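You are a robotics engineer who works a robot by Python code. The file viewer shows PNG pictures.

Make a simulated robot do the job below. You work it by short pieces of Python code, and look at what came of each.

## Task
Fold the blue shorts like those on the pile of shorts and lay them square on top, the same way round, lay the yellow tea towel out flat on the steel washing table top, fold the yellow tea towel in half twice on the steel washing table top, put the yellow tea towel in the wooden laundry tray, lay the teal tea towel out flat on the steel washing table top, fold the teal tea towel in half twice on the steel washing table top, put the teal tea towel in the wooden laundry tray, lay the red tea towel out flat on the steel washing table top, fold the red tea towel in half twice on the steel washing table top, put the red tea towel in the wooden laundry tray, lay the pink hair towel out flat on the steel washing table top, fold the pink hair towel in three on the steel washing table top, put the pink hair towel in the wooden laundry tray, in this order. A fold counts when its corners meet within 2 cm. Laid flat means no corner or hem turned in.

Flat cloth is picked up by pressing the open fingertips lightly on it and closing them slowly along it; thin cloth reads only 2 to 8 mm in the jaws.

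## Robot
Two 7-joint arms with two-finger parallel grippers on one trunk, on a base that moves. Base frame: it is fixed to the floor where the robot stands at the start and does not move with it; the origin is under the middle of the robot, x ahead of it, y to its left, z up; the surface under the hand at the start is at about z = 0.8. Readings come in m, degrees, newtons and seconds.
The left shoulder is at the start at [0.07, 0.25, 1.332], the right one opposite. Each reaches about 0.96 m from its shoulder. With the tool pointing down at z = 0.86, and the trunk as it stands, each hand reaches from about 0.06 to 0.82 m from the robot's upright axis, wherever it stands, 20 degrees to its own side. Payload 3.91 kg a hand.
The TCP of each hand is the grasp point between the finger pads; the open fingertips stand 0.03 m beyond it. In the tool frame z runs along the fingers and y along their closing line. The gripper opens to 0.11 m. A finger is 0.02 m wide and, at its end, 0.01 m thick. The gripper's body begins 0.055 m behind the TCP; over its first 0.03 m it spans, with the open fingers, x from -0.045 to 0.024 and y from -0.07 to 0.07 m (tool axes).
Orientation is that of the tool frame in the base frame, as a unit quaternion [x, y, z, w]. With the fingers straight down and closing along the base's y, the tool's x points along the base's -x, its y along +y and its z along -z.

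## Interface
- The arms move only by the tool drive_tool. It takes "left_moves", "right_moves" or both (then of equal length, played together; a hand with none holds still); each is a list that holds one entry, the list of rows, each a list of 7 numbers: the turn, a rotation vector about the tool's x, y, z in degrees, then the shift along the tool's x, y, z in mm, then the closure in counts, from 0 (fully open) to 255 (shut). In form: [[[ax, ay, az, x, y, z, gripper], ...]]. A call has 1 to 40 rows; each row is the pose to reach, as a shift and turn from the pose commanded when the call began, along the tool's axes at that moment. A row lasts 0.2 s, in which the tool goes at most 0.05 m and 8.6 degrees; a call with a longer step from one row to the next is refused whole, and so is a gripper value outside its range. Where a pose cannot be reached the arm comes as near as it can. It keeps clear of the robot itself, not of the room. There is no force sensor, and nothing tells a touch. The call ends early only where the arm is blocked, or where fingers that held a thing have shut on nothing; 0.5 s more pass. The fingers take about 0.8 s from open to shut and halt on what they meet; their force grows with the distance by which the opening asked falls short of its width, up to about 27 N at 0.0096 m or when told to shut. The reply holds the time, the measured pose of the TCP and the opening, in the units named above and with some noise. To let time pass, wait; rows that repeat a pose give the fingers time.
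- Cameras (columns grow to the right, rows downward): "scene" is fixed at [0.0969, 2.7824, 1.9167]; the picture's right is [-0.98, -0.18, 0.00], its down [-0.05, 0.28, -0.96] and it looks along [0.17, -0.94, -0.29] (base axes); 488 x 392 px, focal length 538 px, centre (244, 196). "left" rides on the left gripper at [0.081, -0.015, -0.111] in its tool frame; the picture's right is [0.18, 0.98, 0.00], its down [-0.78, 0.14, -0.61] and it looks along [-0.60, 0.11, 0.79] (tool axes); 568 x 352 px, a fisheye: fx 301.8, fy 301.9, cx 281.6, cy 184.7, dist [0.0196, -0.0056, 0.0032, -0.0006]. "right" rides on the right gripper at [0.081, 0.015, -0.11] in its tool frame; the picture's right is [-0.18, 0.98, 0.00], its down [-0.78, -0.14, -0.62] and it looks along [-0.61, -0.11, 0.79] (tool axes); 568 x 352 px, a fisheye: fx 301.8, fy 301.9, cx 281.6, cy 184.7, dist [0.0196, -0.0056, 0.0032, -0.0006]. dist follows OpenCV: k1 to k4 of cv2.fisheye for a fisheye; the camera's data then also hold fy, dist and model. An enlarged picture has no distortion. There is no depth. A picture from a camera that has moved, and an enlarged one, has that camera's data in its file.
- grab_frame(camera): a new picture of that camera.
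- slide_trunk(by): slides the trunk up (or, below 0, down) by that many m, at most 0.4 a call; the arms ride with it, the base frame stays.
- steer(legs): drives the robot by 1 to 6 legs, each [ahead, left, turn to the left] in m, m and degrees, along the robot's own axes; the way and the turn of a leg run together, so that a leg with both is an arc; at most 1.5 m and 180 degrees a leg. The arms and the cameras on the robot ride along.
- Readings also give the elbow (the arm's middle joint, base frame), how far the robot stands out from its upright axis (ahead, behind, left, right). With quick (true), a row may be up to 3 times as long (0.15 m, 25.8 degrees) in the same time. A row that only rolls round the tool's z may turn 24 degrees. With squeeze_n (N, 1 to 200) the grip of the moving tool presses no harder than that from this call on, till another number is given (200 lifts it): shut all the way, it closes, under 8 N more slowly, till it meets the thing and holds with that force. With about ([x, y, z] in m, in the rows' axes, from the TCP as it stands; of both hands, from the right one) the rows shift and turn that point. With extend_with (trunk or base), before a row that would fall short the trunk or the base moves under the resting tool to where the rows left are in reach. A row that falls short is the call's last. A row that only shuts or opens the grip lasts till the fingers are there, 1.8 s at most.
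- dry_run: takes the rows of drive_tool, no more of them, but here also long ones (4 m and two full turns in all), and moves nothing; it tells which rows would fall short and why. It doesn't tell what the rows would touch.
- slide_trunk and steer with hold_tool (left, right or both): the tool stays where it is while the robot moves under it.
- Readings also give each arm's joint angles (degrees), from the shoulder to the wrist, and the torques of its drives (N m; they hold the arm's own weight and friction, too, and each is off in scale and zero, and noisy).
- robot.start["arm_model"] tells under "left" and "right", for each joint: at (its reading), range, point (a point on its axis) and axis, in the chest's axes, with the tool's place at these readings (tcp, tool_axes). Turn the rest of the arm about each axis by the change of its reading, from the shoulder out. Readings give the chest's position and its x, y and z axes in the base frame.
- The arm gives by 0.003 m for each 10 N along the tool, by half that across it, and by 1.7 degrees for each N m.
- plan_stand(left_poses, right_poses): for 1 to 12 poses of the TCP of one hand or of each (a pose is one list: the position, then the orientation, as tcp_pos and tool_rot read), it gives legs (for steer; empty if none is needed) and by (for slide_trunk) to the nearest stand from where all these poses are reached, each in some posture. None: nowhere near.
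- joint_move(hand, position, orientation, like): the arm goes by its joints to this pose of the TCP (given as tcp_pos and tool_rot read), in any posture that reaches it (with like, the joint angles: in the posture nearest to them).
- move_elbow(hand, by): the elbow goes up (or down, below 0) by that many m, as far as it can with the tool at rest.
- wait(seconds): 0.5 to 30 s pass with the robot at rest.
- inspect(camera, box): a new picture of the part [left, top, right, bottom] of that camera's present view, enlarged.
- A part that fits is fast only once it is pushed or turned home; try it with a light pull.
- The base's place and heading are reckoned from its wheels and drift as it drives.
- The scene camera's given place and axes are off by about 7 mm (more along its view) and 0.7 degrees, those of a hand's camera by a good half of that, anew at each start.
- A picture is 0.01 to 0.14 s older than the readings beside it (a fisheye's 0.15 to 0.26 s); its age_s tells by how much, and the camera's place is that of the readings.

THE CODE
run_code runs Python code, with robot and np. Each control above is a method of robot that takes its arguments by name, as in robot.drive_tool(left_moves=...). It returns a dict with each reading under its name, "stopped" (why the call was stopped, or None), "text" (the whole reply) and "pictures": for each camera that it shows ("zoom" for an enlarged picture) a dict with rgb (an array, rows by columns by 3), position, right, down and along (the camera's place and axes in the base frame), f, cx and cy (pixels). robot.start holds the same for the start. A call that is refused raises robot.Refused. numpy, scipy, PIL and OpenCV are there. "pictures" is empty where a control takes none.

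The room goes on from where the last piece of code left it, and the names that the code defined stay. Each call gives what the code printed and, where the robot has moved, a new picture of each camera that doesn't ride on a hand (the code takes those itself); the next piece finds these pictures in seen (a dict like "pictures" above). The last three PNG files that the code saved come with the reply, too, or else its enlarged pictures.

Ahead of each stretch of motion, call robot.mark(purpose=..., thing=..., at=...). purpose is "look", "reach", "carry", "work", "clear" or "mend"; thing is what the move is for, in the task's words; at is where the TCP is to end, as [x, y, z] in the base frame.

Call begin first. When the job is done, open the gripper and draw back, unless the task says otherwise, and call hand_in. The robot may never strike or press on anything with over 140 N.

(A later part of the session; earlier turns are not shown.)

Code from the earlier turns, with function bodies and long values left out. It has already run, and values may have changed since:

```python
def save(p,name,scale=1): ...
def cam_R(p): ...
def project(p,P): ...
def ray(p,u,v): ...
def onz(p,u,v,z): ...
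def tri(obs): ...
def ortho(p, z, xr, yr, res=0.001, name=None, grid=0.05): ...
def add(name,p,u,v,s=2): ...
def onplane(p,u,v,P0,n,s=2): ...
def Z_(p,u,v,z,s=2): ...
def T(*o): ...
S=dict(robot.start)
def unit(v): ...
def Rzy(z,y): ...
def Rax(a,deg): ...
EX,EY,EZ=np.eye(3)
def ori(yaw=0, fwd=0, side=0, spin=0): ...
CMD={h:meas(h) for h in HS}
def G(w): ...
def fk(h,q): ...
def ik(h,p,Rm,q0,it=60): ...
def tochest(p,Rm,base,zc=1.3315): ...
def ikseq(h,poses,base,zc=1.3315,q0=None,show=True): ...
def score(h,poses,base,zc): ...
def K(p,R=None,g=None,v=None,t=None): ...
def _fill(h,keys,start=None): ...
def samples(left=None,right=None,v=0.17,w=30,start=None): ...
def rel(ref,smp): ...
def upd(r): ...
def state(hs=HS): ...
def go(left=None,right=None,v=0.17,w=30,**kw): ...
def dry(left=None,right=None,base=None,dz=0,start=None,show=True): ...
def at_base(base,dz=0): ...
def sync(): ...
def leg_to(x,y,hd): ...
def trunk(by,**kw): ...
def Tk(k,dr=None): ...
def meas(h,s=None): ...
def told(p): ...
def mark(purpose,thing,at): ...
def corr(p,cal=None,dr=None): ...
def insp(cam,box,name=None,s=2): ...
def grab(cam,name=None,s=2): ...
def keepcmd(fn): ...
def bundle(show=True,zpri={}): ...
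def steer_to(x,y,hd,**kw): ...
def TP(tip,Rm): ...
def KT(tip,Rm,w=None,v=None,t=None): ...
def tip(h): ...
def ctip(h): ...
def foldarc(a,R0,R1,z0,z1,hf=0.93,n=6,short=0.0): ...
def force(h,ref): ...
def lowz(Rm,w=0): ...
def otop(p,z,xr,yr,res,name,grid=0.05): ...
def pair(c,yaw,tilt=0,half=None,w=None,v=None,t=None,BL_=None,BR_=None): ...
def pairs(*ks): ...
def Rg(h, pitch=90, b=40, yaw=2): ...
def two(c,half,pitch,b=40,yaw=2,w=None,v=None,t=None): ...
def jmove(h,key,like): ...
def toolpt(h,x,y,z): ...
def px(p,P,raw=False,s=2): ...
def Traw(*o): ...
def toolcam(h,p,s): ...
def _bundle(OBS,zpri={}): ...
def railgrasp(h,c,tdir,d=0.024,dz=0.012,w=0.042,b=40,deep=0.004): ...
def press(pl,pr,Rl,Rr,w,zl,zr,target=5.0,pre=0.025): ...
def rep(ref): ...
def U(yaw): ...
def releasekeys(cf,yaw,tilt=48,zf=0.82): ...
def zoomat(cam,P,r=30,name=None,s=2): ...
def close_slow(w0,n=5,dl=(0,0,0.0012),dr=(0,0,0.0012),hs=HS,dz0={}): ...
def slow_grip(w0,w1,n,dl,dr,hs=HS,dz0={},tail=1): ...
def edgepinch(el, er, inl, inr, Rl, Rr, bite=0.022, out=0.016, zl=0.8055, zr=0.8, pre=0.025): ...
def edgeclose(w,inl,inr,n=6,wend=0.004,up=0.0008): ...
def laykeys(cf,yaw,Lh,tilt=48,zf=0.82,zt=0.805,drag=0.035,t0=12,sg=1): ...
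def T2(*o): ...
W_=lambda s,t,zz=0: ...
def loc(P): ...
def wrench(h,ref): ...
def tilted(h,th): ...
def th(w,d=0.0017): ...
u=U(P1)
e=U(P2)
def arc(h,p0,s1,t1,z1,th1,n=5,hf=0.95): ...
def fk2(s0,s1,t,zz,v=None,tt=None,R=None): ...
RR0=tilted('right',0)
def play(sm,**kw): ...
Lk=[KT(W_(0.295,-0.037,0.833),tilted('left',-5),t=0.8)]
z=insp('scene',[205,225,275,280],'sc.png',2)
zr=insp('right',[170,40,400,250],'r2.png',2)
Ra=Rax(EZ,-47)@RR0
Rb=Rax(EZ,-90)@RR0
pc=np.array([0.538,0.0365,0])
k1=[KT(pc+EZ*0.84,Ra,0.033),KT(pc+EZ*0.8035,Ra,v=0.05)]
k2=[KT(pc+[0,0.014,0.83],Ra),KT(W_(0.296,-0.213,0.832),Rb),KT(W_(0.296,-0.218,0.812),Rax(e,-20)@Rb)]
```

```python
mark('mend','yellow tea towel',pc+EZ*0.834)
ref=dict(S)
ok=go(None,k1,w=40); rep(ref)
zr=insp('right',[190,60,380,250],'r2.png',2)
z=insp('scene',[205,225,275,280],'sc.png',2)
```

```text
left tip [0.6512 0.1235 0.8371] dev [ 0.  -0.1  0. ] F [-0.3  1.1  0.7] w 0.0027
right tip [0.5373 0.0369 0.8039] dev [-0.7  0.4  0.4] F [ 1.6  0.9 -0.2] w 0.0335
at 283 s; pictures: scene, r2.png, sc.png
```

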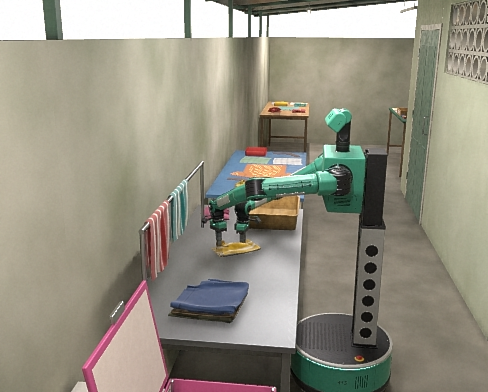

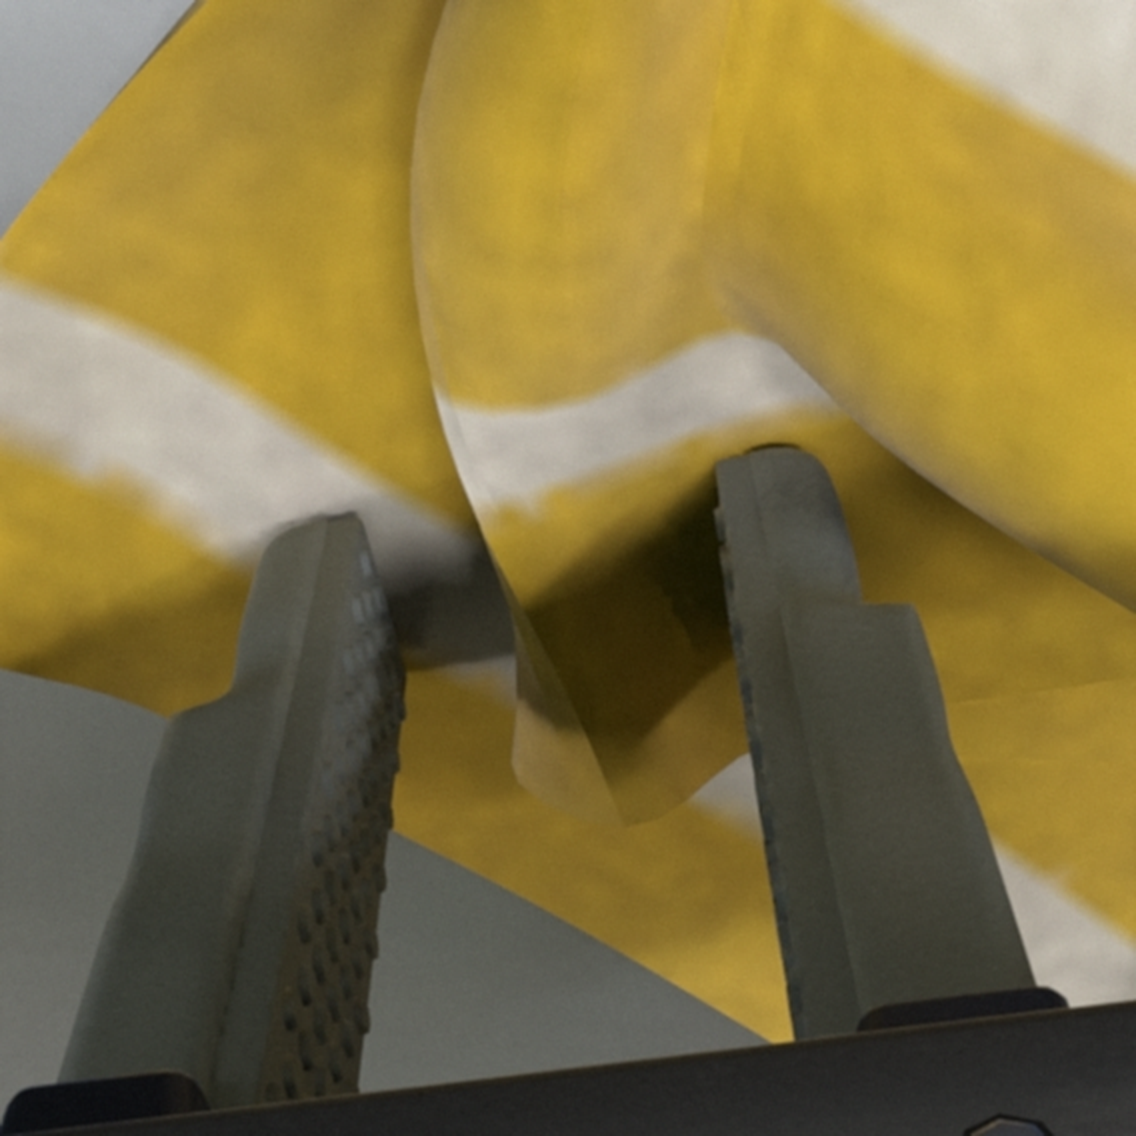

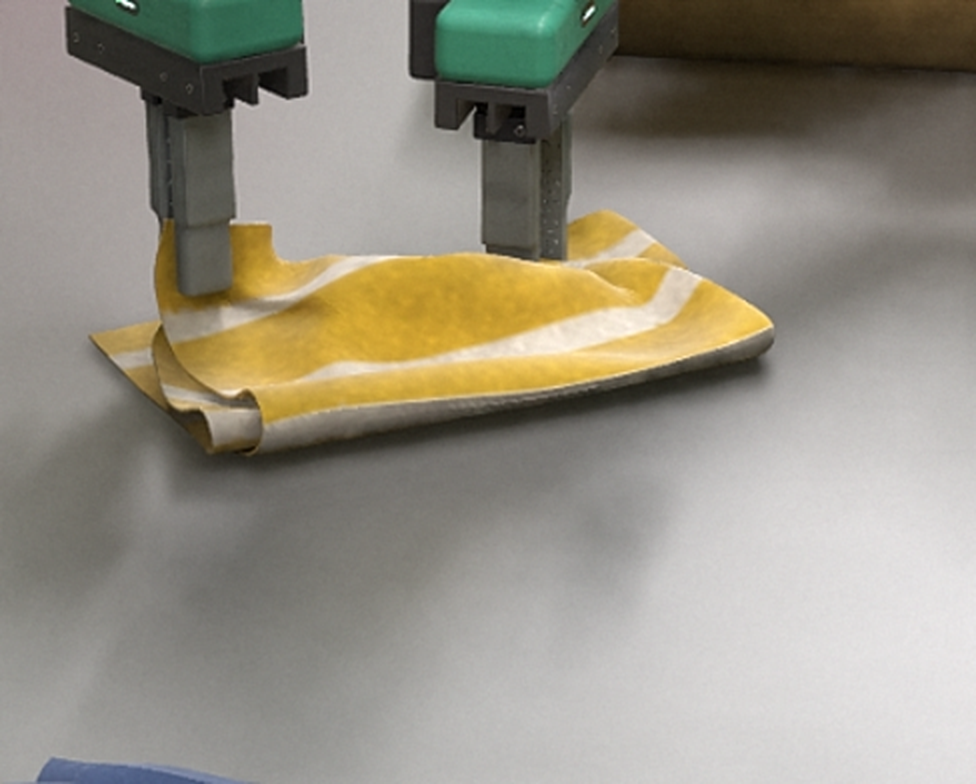

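```python
rows=[]
for i,(w_,wg) in enumerate([(0.028,0.028),(0.023,0.023),(0.018,0.018),(0.013,0.013),(0.006,0),(0.005,0),(0.005,0)]):
    rows.append((TP(pc+np.array([0,0.0165-w_/2-0.0006*i,0.8042+0.00025*i]),Ra),Ra,G(wg)))
play({'right':rows}); rep(ref)
go(None,[KT(ctip('right')+np.array([0,-0.002,0.018]),Ra,v=0.05)]); rep(ref)
zr=insp('right',[150,60,380,250],'r2.png',2)
z=insp('scene',[205,225,275,280],'sc.png',2)
```

```text
left tip [0.6513 0.1236 0.8371] dev [0.1 0.  0. ] F [ 0.5 -0.4 -0.6] w 0.0027
right tip [0.5377 0.047  0.8058] dev [-0.3  0.1  0.1] F [ 2.3  1.2 -1.6] w 0.0023
left tip [0.6513 0.1236 0.837 ] dev [ 0.1  0.  -0.1] F [-0.6  1.   0.4] w 0.0027
right tip [0.537  0.0452 0.8236] dev [-1.   0.3 -0.1] F [ 1.7  1.3 -1.5] w 0.0023
at 285 s; pictures: scene, r2.png, sc.png
```

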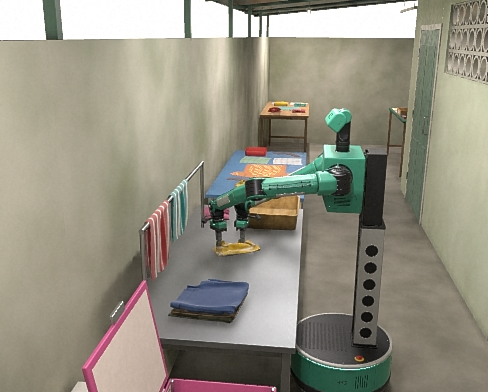

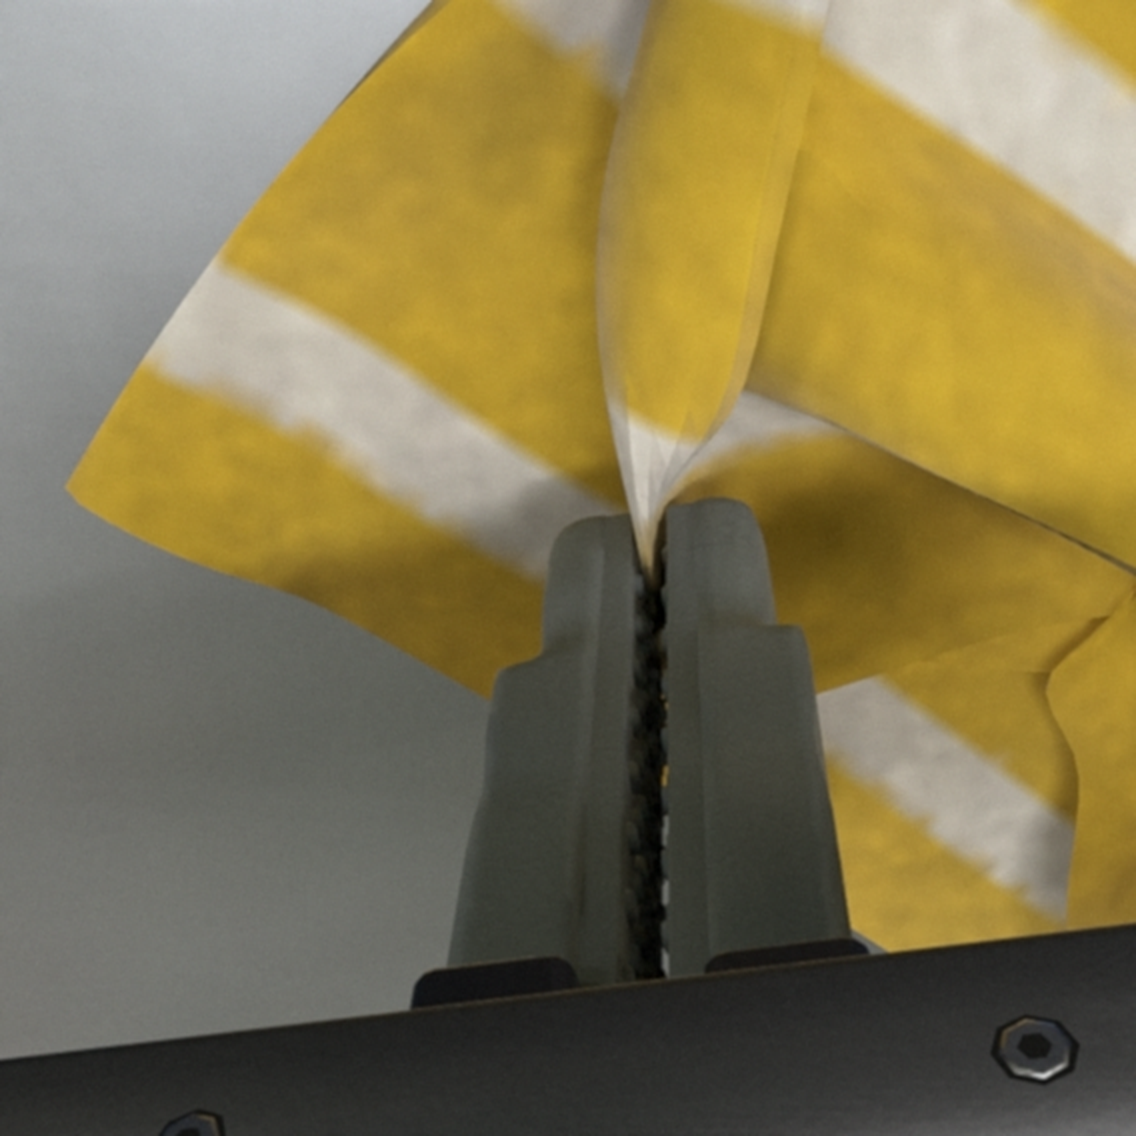

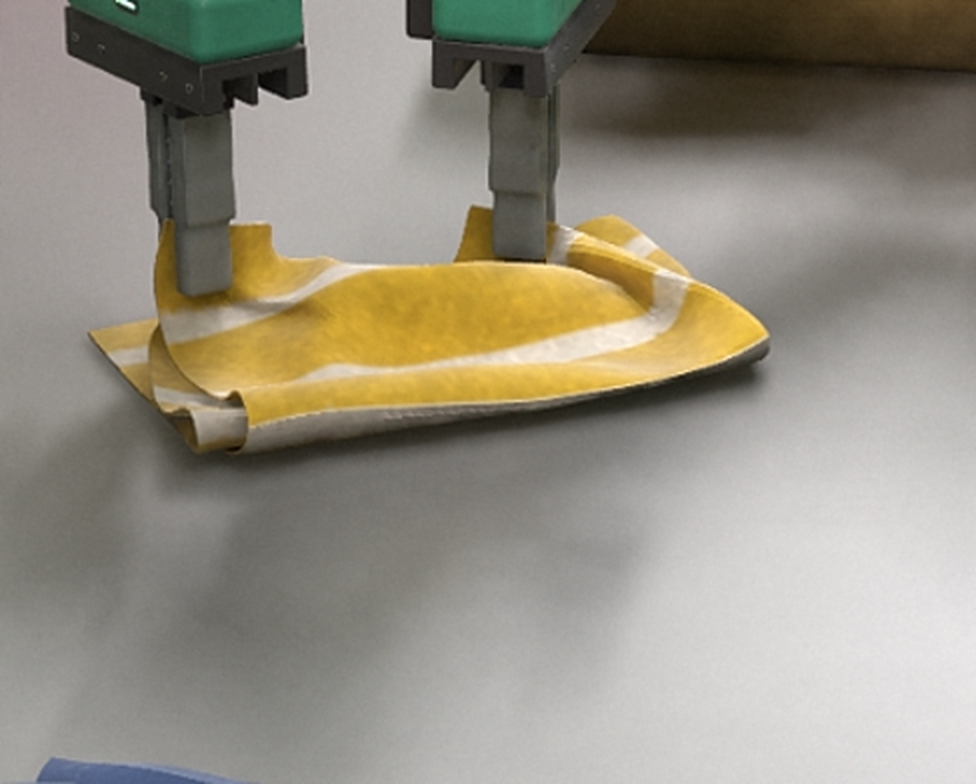

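```python
P,er=T((zr,68,488),(z,613,214)); print(loc(P),er); fr=loc(Z_(zr,68,488,0.808)); print(fr)
Rb=Rax(EZ,-90)@RR0
p0=loc(ctip('right')); print(p0)
sT=fr[0]-0.023; tT=fr[1]+0.016
go(None,[KT(W_((p0[0]+sT)/2+0.004,(p0[1]+tT)/2,0.838),Rax(EZ,-70)@RR0,v=0.06),KT(W_(sT,tT+0.004,0.829),Rax(e,15)@Rb,v=0.06)]); rep(ref)
z=insp('scene',[205,225,275,280],'sc.png',2)
pl=grab('left','l.png'); pr=grab('right','r.png')
```

```text
[ 0.312  -0.2397  0.8143] [0.003, 0.003]
[ 0.3138 -0.2425  0.808 ]
[ 0.2753 -0.1742  0.8237]
left tip [0.6512 0.1232 0.8372] dev [ 0.  -0.4  0.1] F [-1.5  1.9  1.9] w 0.0027
right tip [0.5111 0.0012 0.8295] dev [-1.  -0.1  0.5] F [ 5.9  4.3 -1.5] w 0.0023
at 287 s; pictures: scene, sc.png, l.png, r.png
```

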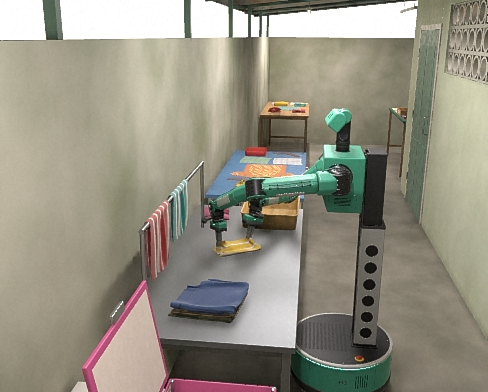

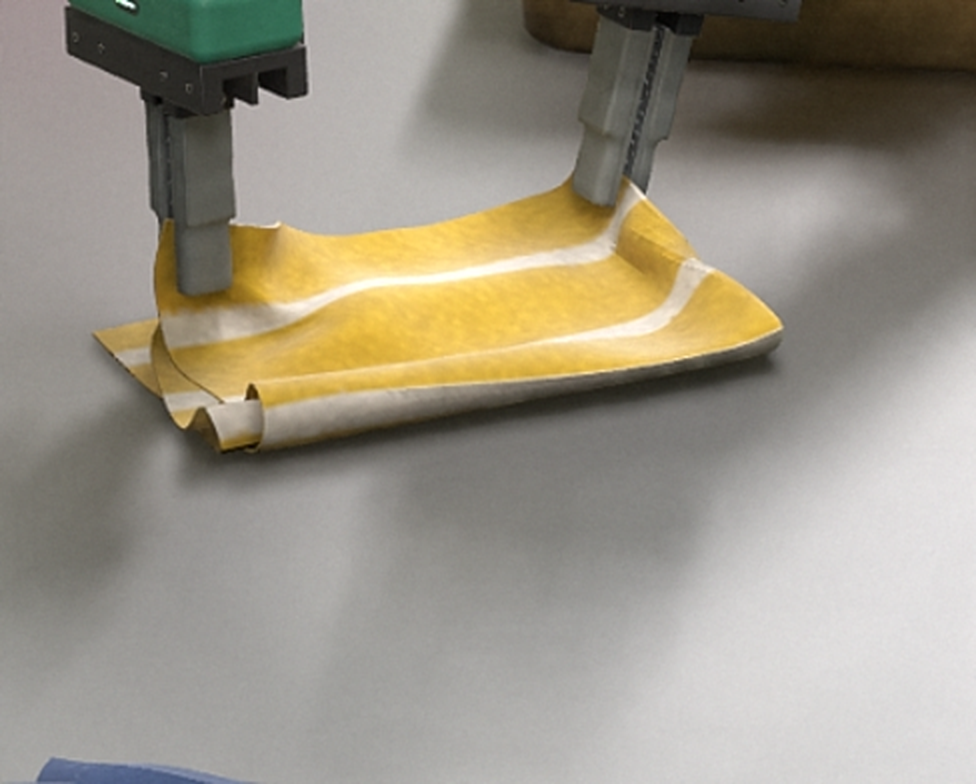

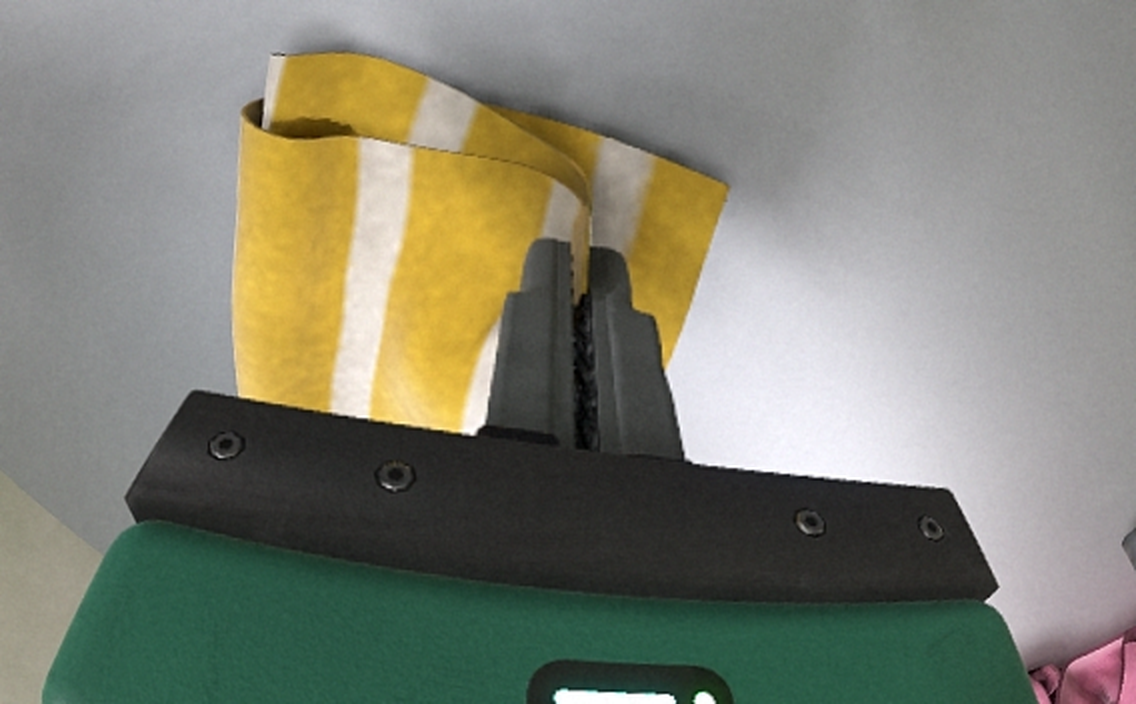

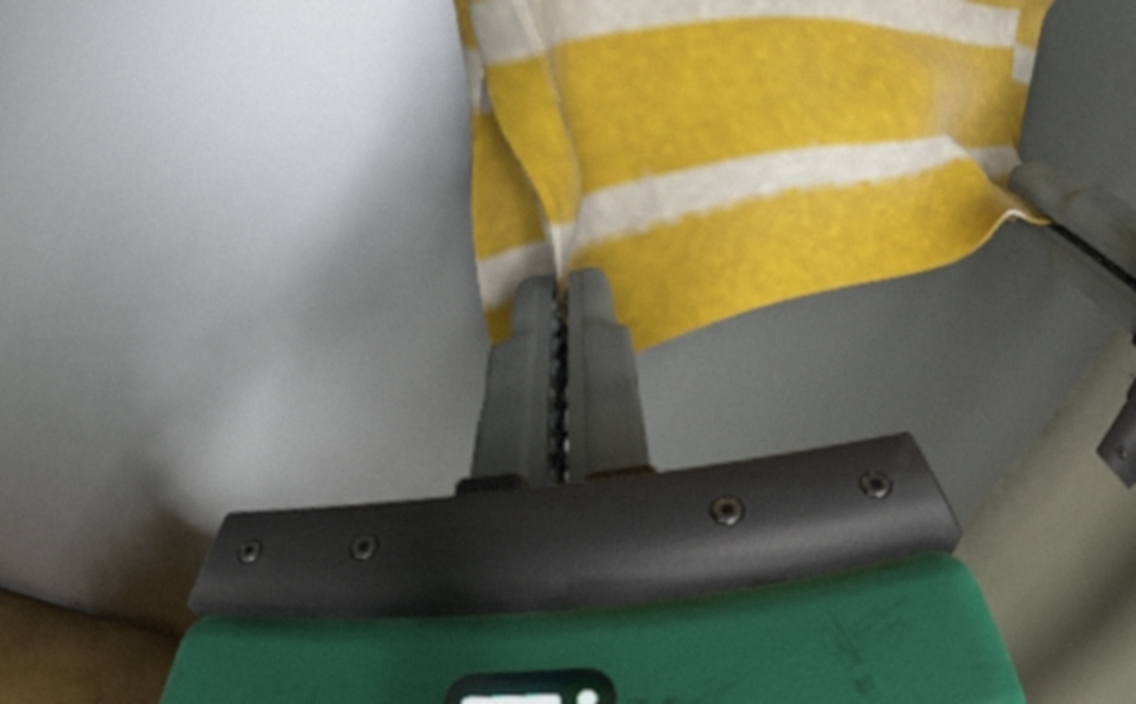

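```python
for n,pp,zz in [('TR',(728,185),0.808),('Rstripe a',(597,137),0.808),('Rstripe b',(654,153),0.808),('B2a',(359,138),0.812),('B2b',(413,145),0.812),('T2a',(428,78),0.811),('T2b',(478,101),0.811),('Tfold',(270,55),0.812),('Bfold',(241,115),0.82)]:
    print(n,loc(Z_(pl,*pp,zz)))
print(loc(tip('left')),loc(tip('right')))
zl=insp('left',[110,15,380,215],'l2.png',2)
```

```text
TR [ 0.3307 -0.0139  0.808 ]
Rstripe a [ 0.2907 -0.0086  0.808 ]
Rstripe b [ 0.3073 -0.0097  0.808 ]
B2a [ 0.2225 -0.0189  0.812 ]
B2b [ 0.2393 -0.0189  0.812 ]
T2a [0.2417 0.0011 0.811 ]
T2b [ 0.2565 -0.0036  0.811 ]
Tfold [0.1925 0.0042 0.812 ]
Bfold [ 0.187  -0.0127  0.82  ]
[ 0.2917 -0.0374  0.8372] [ 0.2902 -0.2233  0.8295]
at 287 s; pictures: l2.png
```

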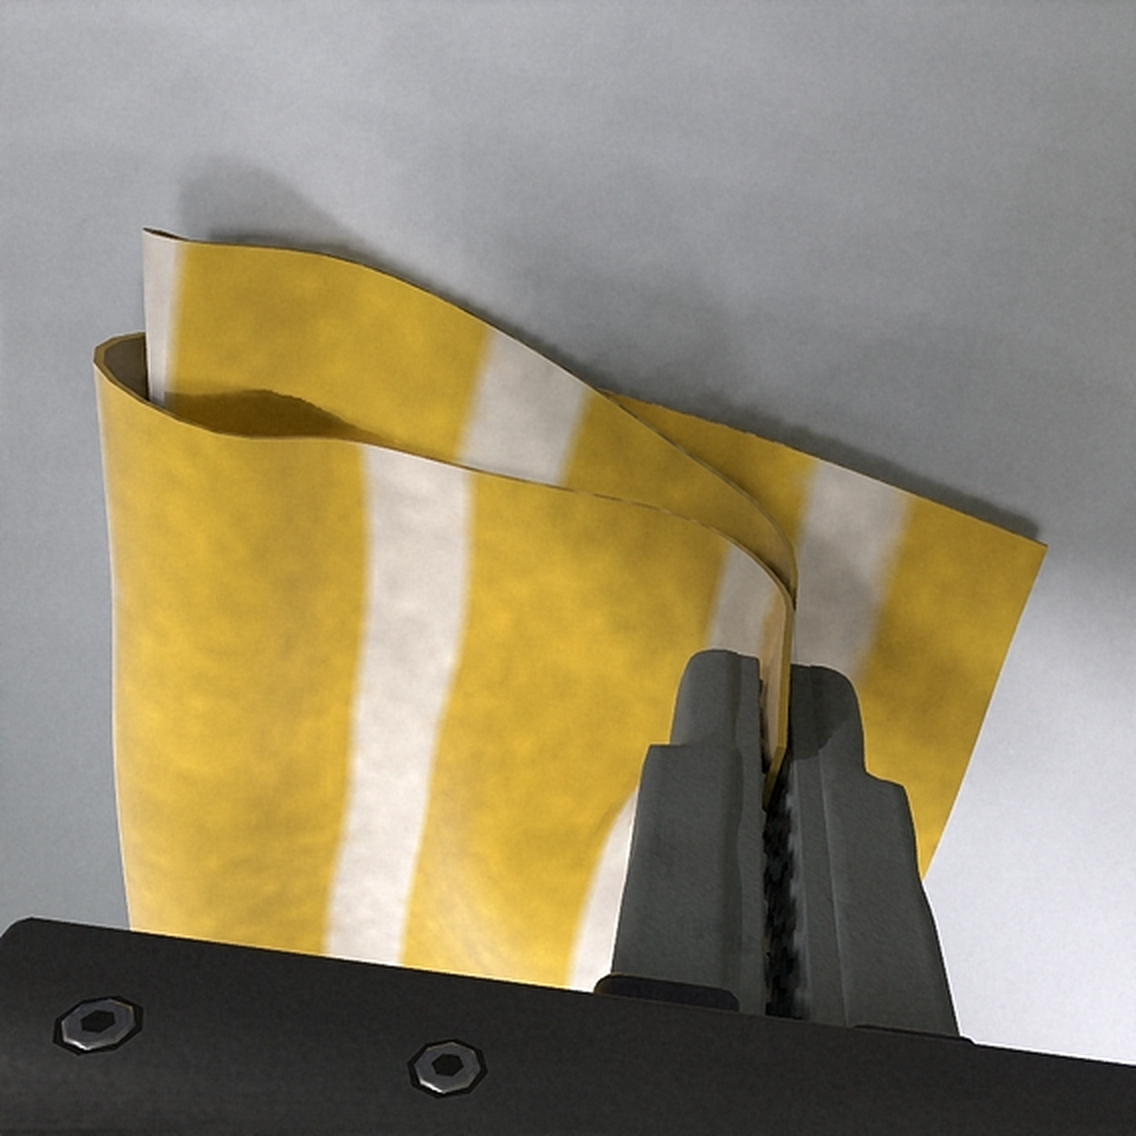

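```python
def RRk(a,b=15): return Rax(u,-a)@Rax(e,b)@Rb
Lp=[(0.275,0.07,-8),(0.235,0.103,-6),(0.185,0.122,0),(0.145,0.120,5),(0.12,0.098,5)]
Rp=[(0.268,0.058,8),(0.22,0.098,18),(0.17,0.116,25),(0.135,0.112,28),(0.115,0.095,28)]
Lq=[(0.165,0.10,-8),(0.21,0.083,-16),(0.25,0.05,-20),(0.274,0.025,-20)]
Rq=[(0.16,0.098,22),(0.205,0.082,14),(0.247,0.05,6),(0.275,0.025,0)]
KL=lambda l:[KT(W_(s,-0.040,0.808+h),tilted('left',a)) for s,h,a in l]
KR=lambda l:[KT(W_(s,-0.222,0.804+h),RRk(a)) for s,h,a in l]
r=dry(KL(Lp+Lq),KR(Rp+Rq))
```

```text
14 rows: every row is in reach
at 287 s; pictures: scene
```

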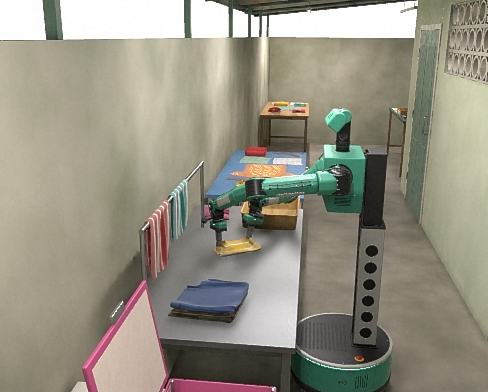

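```python
mark('mend','yellow tea towel',W_(0.12,-0.04,0.936))
ok=go(KL(Lp),KR(Rp),v=0.1); rep(ref)
z=insp('scene',[205,215,290,283],'sc.png',2)
pl=grab('left','l.png'); pr=grab('right','r.png')
```

```text
left tip [0.5349 0.2506 0.9047] dev [-0.6  0.5 -1.3] F [-0.6  6.4  9.1] w 0.0027
right tip [0.3954 0.1343 0.8984] dev [-0.6  0.9 -0.6] F [ 4.4 -4.7  4. ] w 0.0023
at 291 s; pictures: scene, sc.png, l.png, r.png
```

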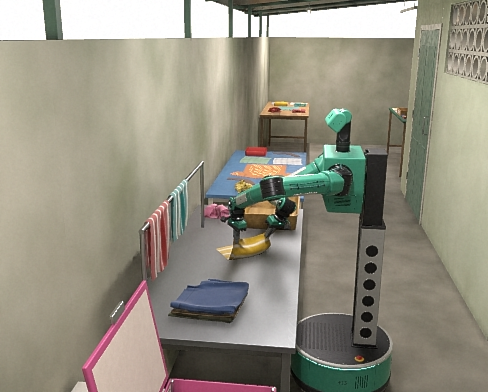

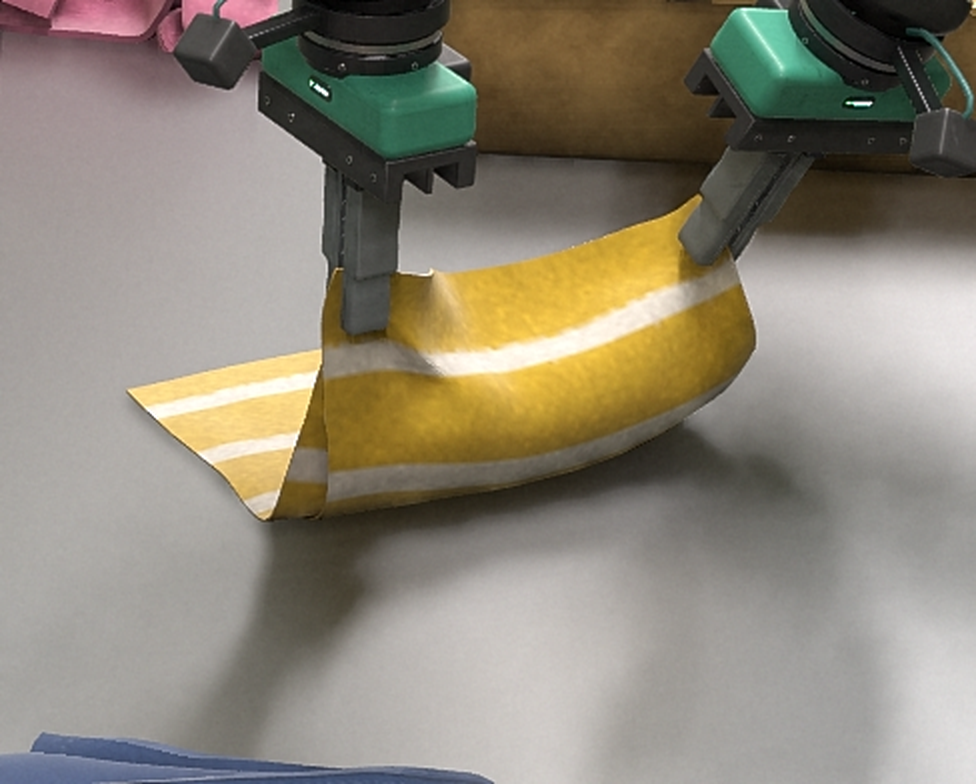

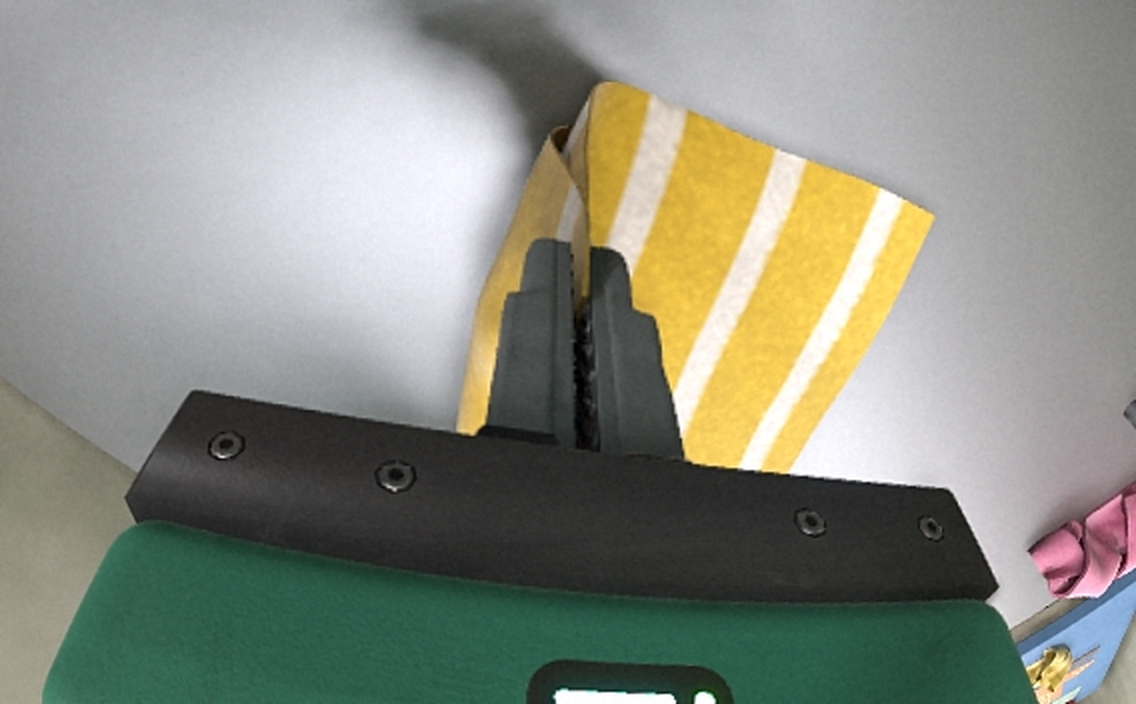

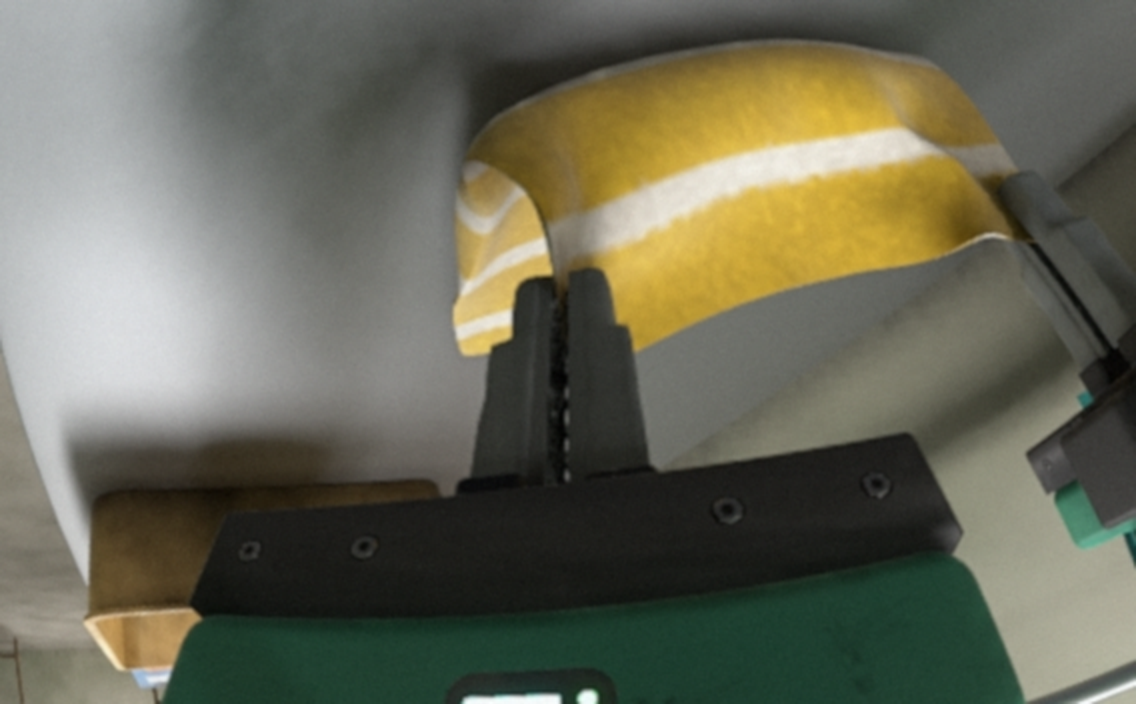

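```python
TRn=loc(Z_(pl,934,215,0.808)); print('TR',TRn,loc(Z_(z,126,390,0.808)))
print('edge',loc(Z_(pl,790,470,0.808)))
zr=insp('right',[200,60,300,200],'r2.png',2)
print([loc(Z_(pr,460,354,zz)) for zz in (0.803,0.808,0.813)])
print('hem',loc(Z_(pl,610,82,0.808)),loc(Z_(pl,555,128,0.81)))
```

```text
TR [ 0.3111 -0.0297  0.808 ] [ 0.3125 -0.0228  0.808 ]
edge [ 0.3044 -0.213   0.808 ]
[array([ 0.2937, -0.2661,  0.803 ]), array([ 0.2847, -0.2654,  0.808 ]), array([ 0.2757, -0.2648,  0.813 ])]
hem [ 0.1365 -0.007   0.808 ] [ 0.1187 -0.0285  0.81  ]
at 291 s; pictures: r2.png
```

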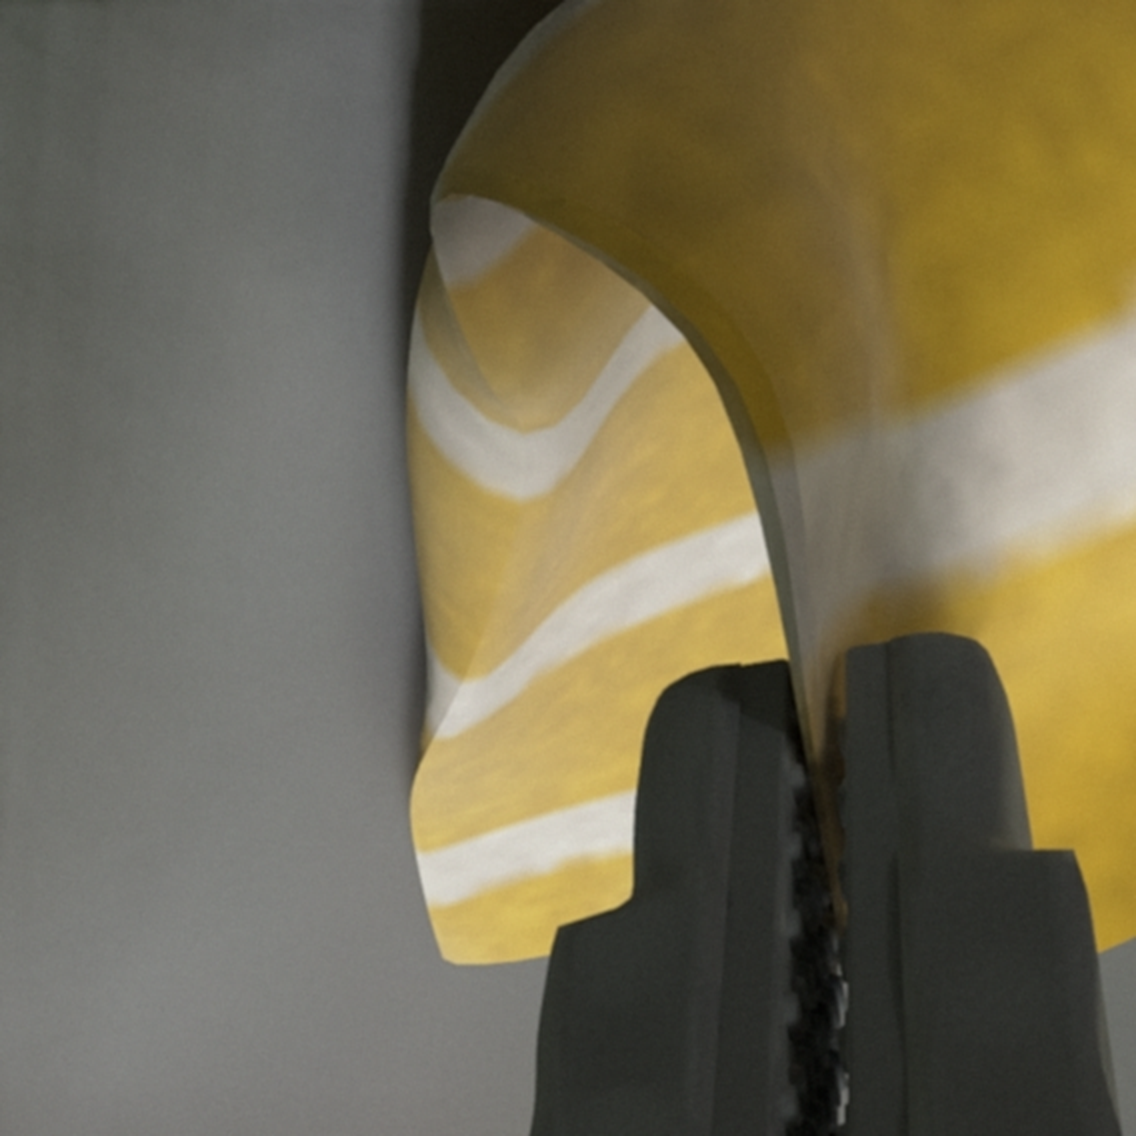

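```python
go([KT(W_(0.15,-0.047,0.904),tilted('left',-6)),KT(W_(0.19,-0.053,0.889),tilted('left',-15)),KT(W_(0.23,-0.056,0.857),tilted('left',-20))],
   [KT(W_(0.142,-0.230,0.899),RRk(22)),KT(W_(0.185,-0.238,0.884),RRk(14)),KT(W_(0.228,-0.243,0.853),RRk(6))],v=0.09); rep(ref)
z=insp('scene',[205,225,275,280],'sc.png',2)
pl=grab('left','l.png'); pr=grab('right','r.png')
```

```text
left tip [0.5956 0.1569 0.857 ] dev [-1.  -0.1  0. ] F [ 1.3 -0.  -1.1] w 0.0027
right tip [0.4542 0.0351 0.8531] dev [-1.   0.5  0.1] F [2.5 1.7 1. ] w 0.0023
at 293 s; pictures: scene, sc.png, l.png, r.png
```

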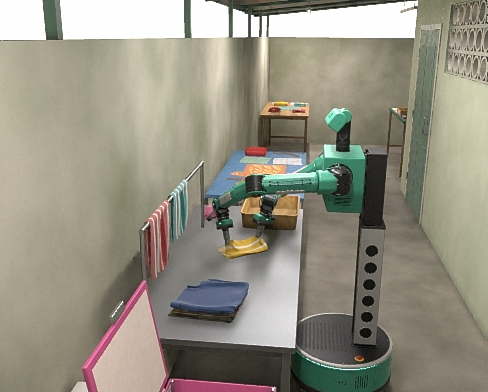

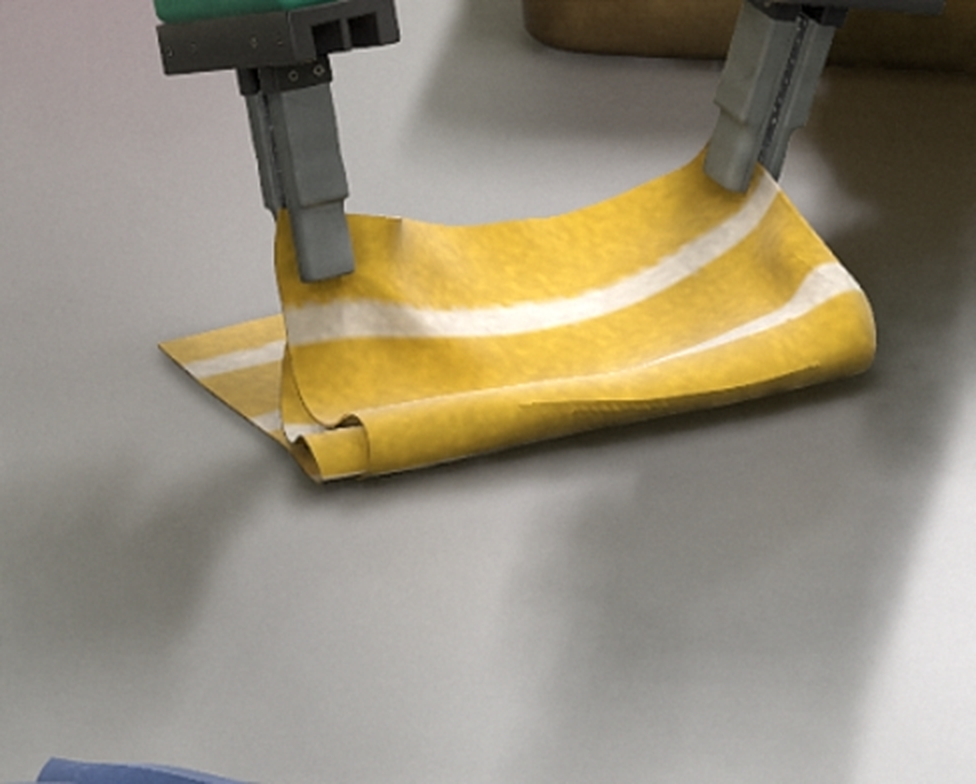

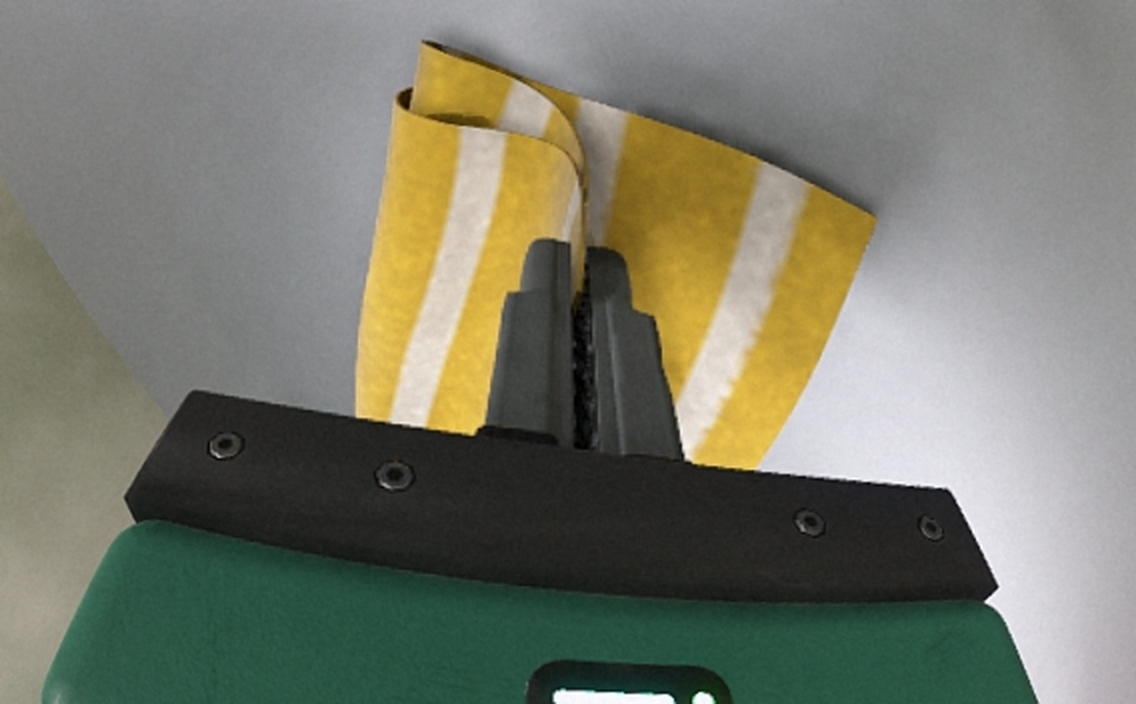

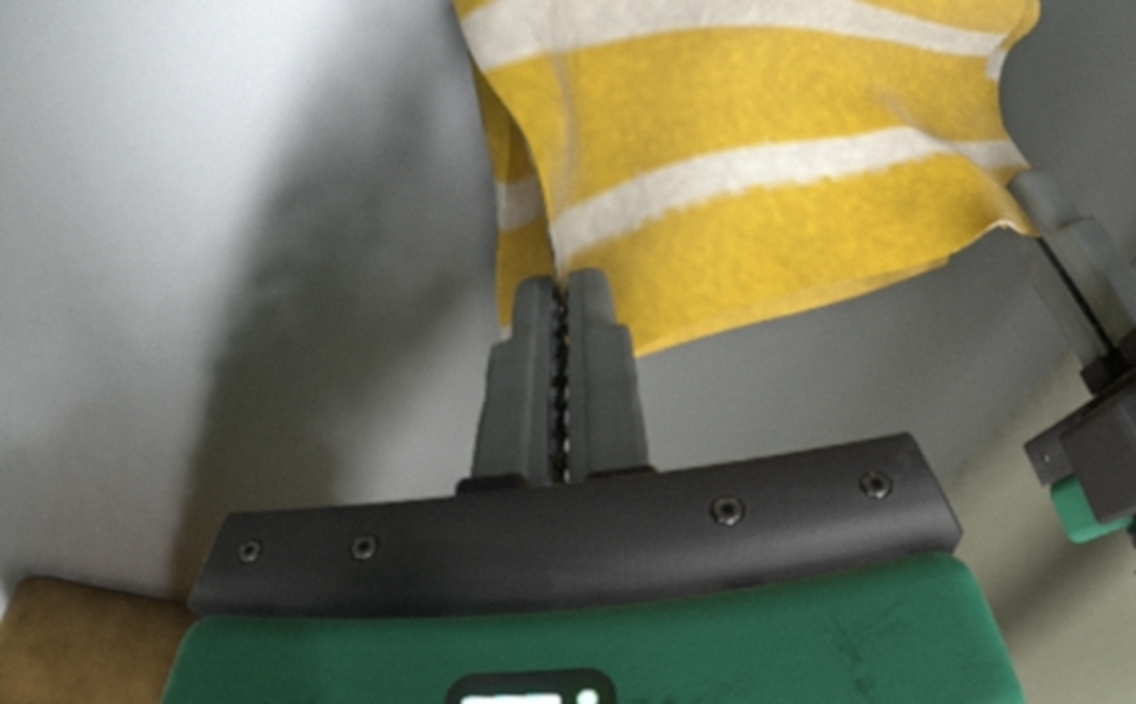

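```python
for n,pp,zz in [('TR',(876,218),0.808),('edge',(758,468),0.808),('B2a',(459,127),0.812),('B2b',(505,133),0.812),('T2a',(513,80),0.811),('T2b',(553,107),0.812),('Tfold',(423,41),0.812),('Bfold',(396,100),0.818)]:
    print(n,loc(Z_(pl,*pp,zz)))
print([loc(Z_(pr,*pp,0.806)) for pp in [(498,250),(499,335),(497,185)]])
```

```text
TR [ 0.3062 -0.0301  0.808 ]
edge [ 0.3072 -0.139   0.808 ]
B2a [ 0.1691 -0.041   0.812 ]
B2b [ 0.1861 -0.0393  0.812 ]
T2a [ 0.1857 -0.0214  0.811 ]
T2b [ 0.2008 -0.0269  0.812 ]
Tfold [ 0.1517 -0.0137  0.812 ]
Bfold [ 0.1469 -0.0344  0.818 ]
[array([ 0.2322, -0.2553,  0.806 ]), array([ 0.2682, -0.2631,  0.806 ]), array([ 0.2084, -0.2504,  0.806 ])]
at 293 s; pictures: none, as the robot has not moved
```

```python
go([KT(W_(0.251,-0.052,0.835),tilted('left',-22),v=0.06),KT(W_(0.264,-0.050,0.8205),tilted('left',-24),v=0.05)],
   [KT(W_(0.255,-0.249,0.833),RRk(2,20)),KT(W_(0.273,-0.252,0.818),RRk(0,25))],v=0.06); rep(ref)
z=insp('scene',[205,225,275,280],'sc.png',2)
pl=grab('left','l.png'); pr=grab('right','r.png')
```

```text
left tip [0.6225 0.1341 0.8203] dev [-1.1 -1.3 -0.1] F [-1.4 -2.7 -0.6] w 0.0027
right tip [ 0.4775 -0.0046  0.818 ] dev [-0.7  0.3  0. ] F [ 8.2  9.  -1.2] w 0.0023
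at 295 s; pictures: scene, sc.png, l.png, r.png
```

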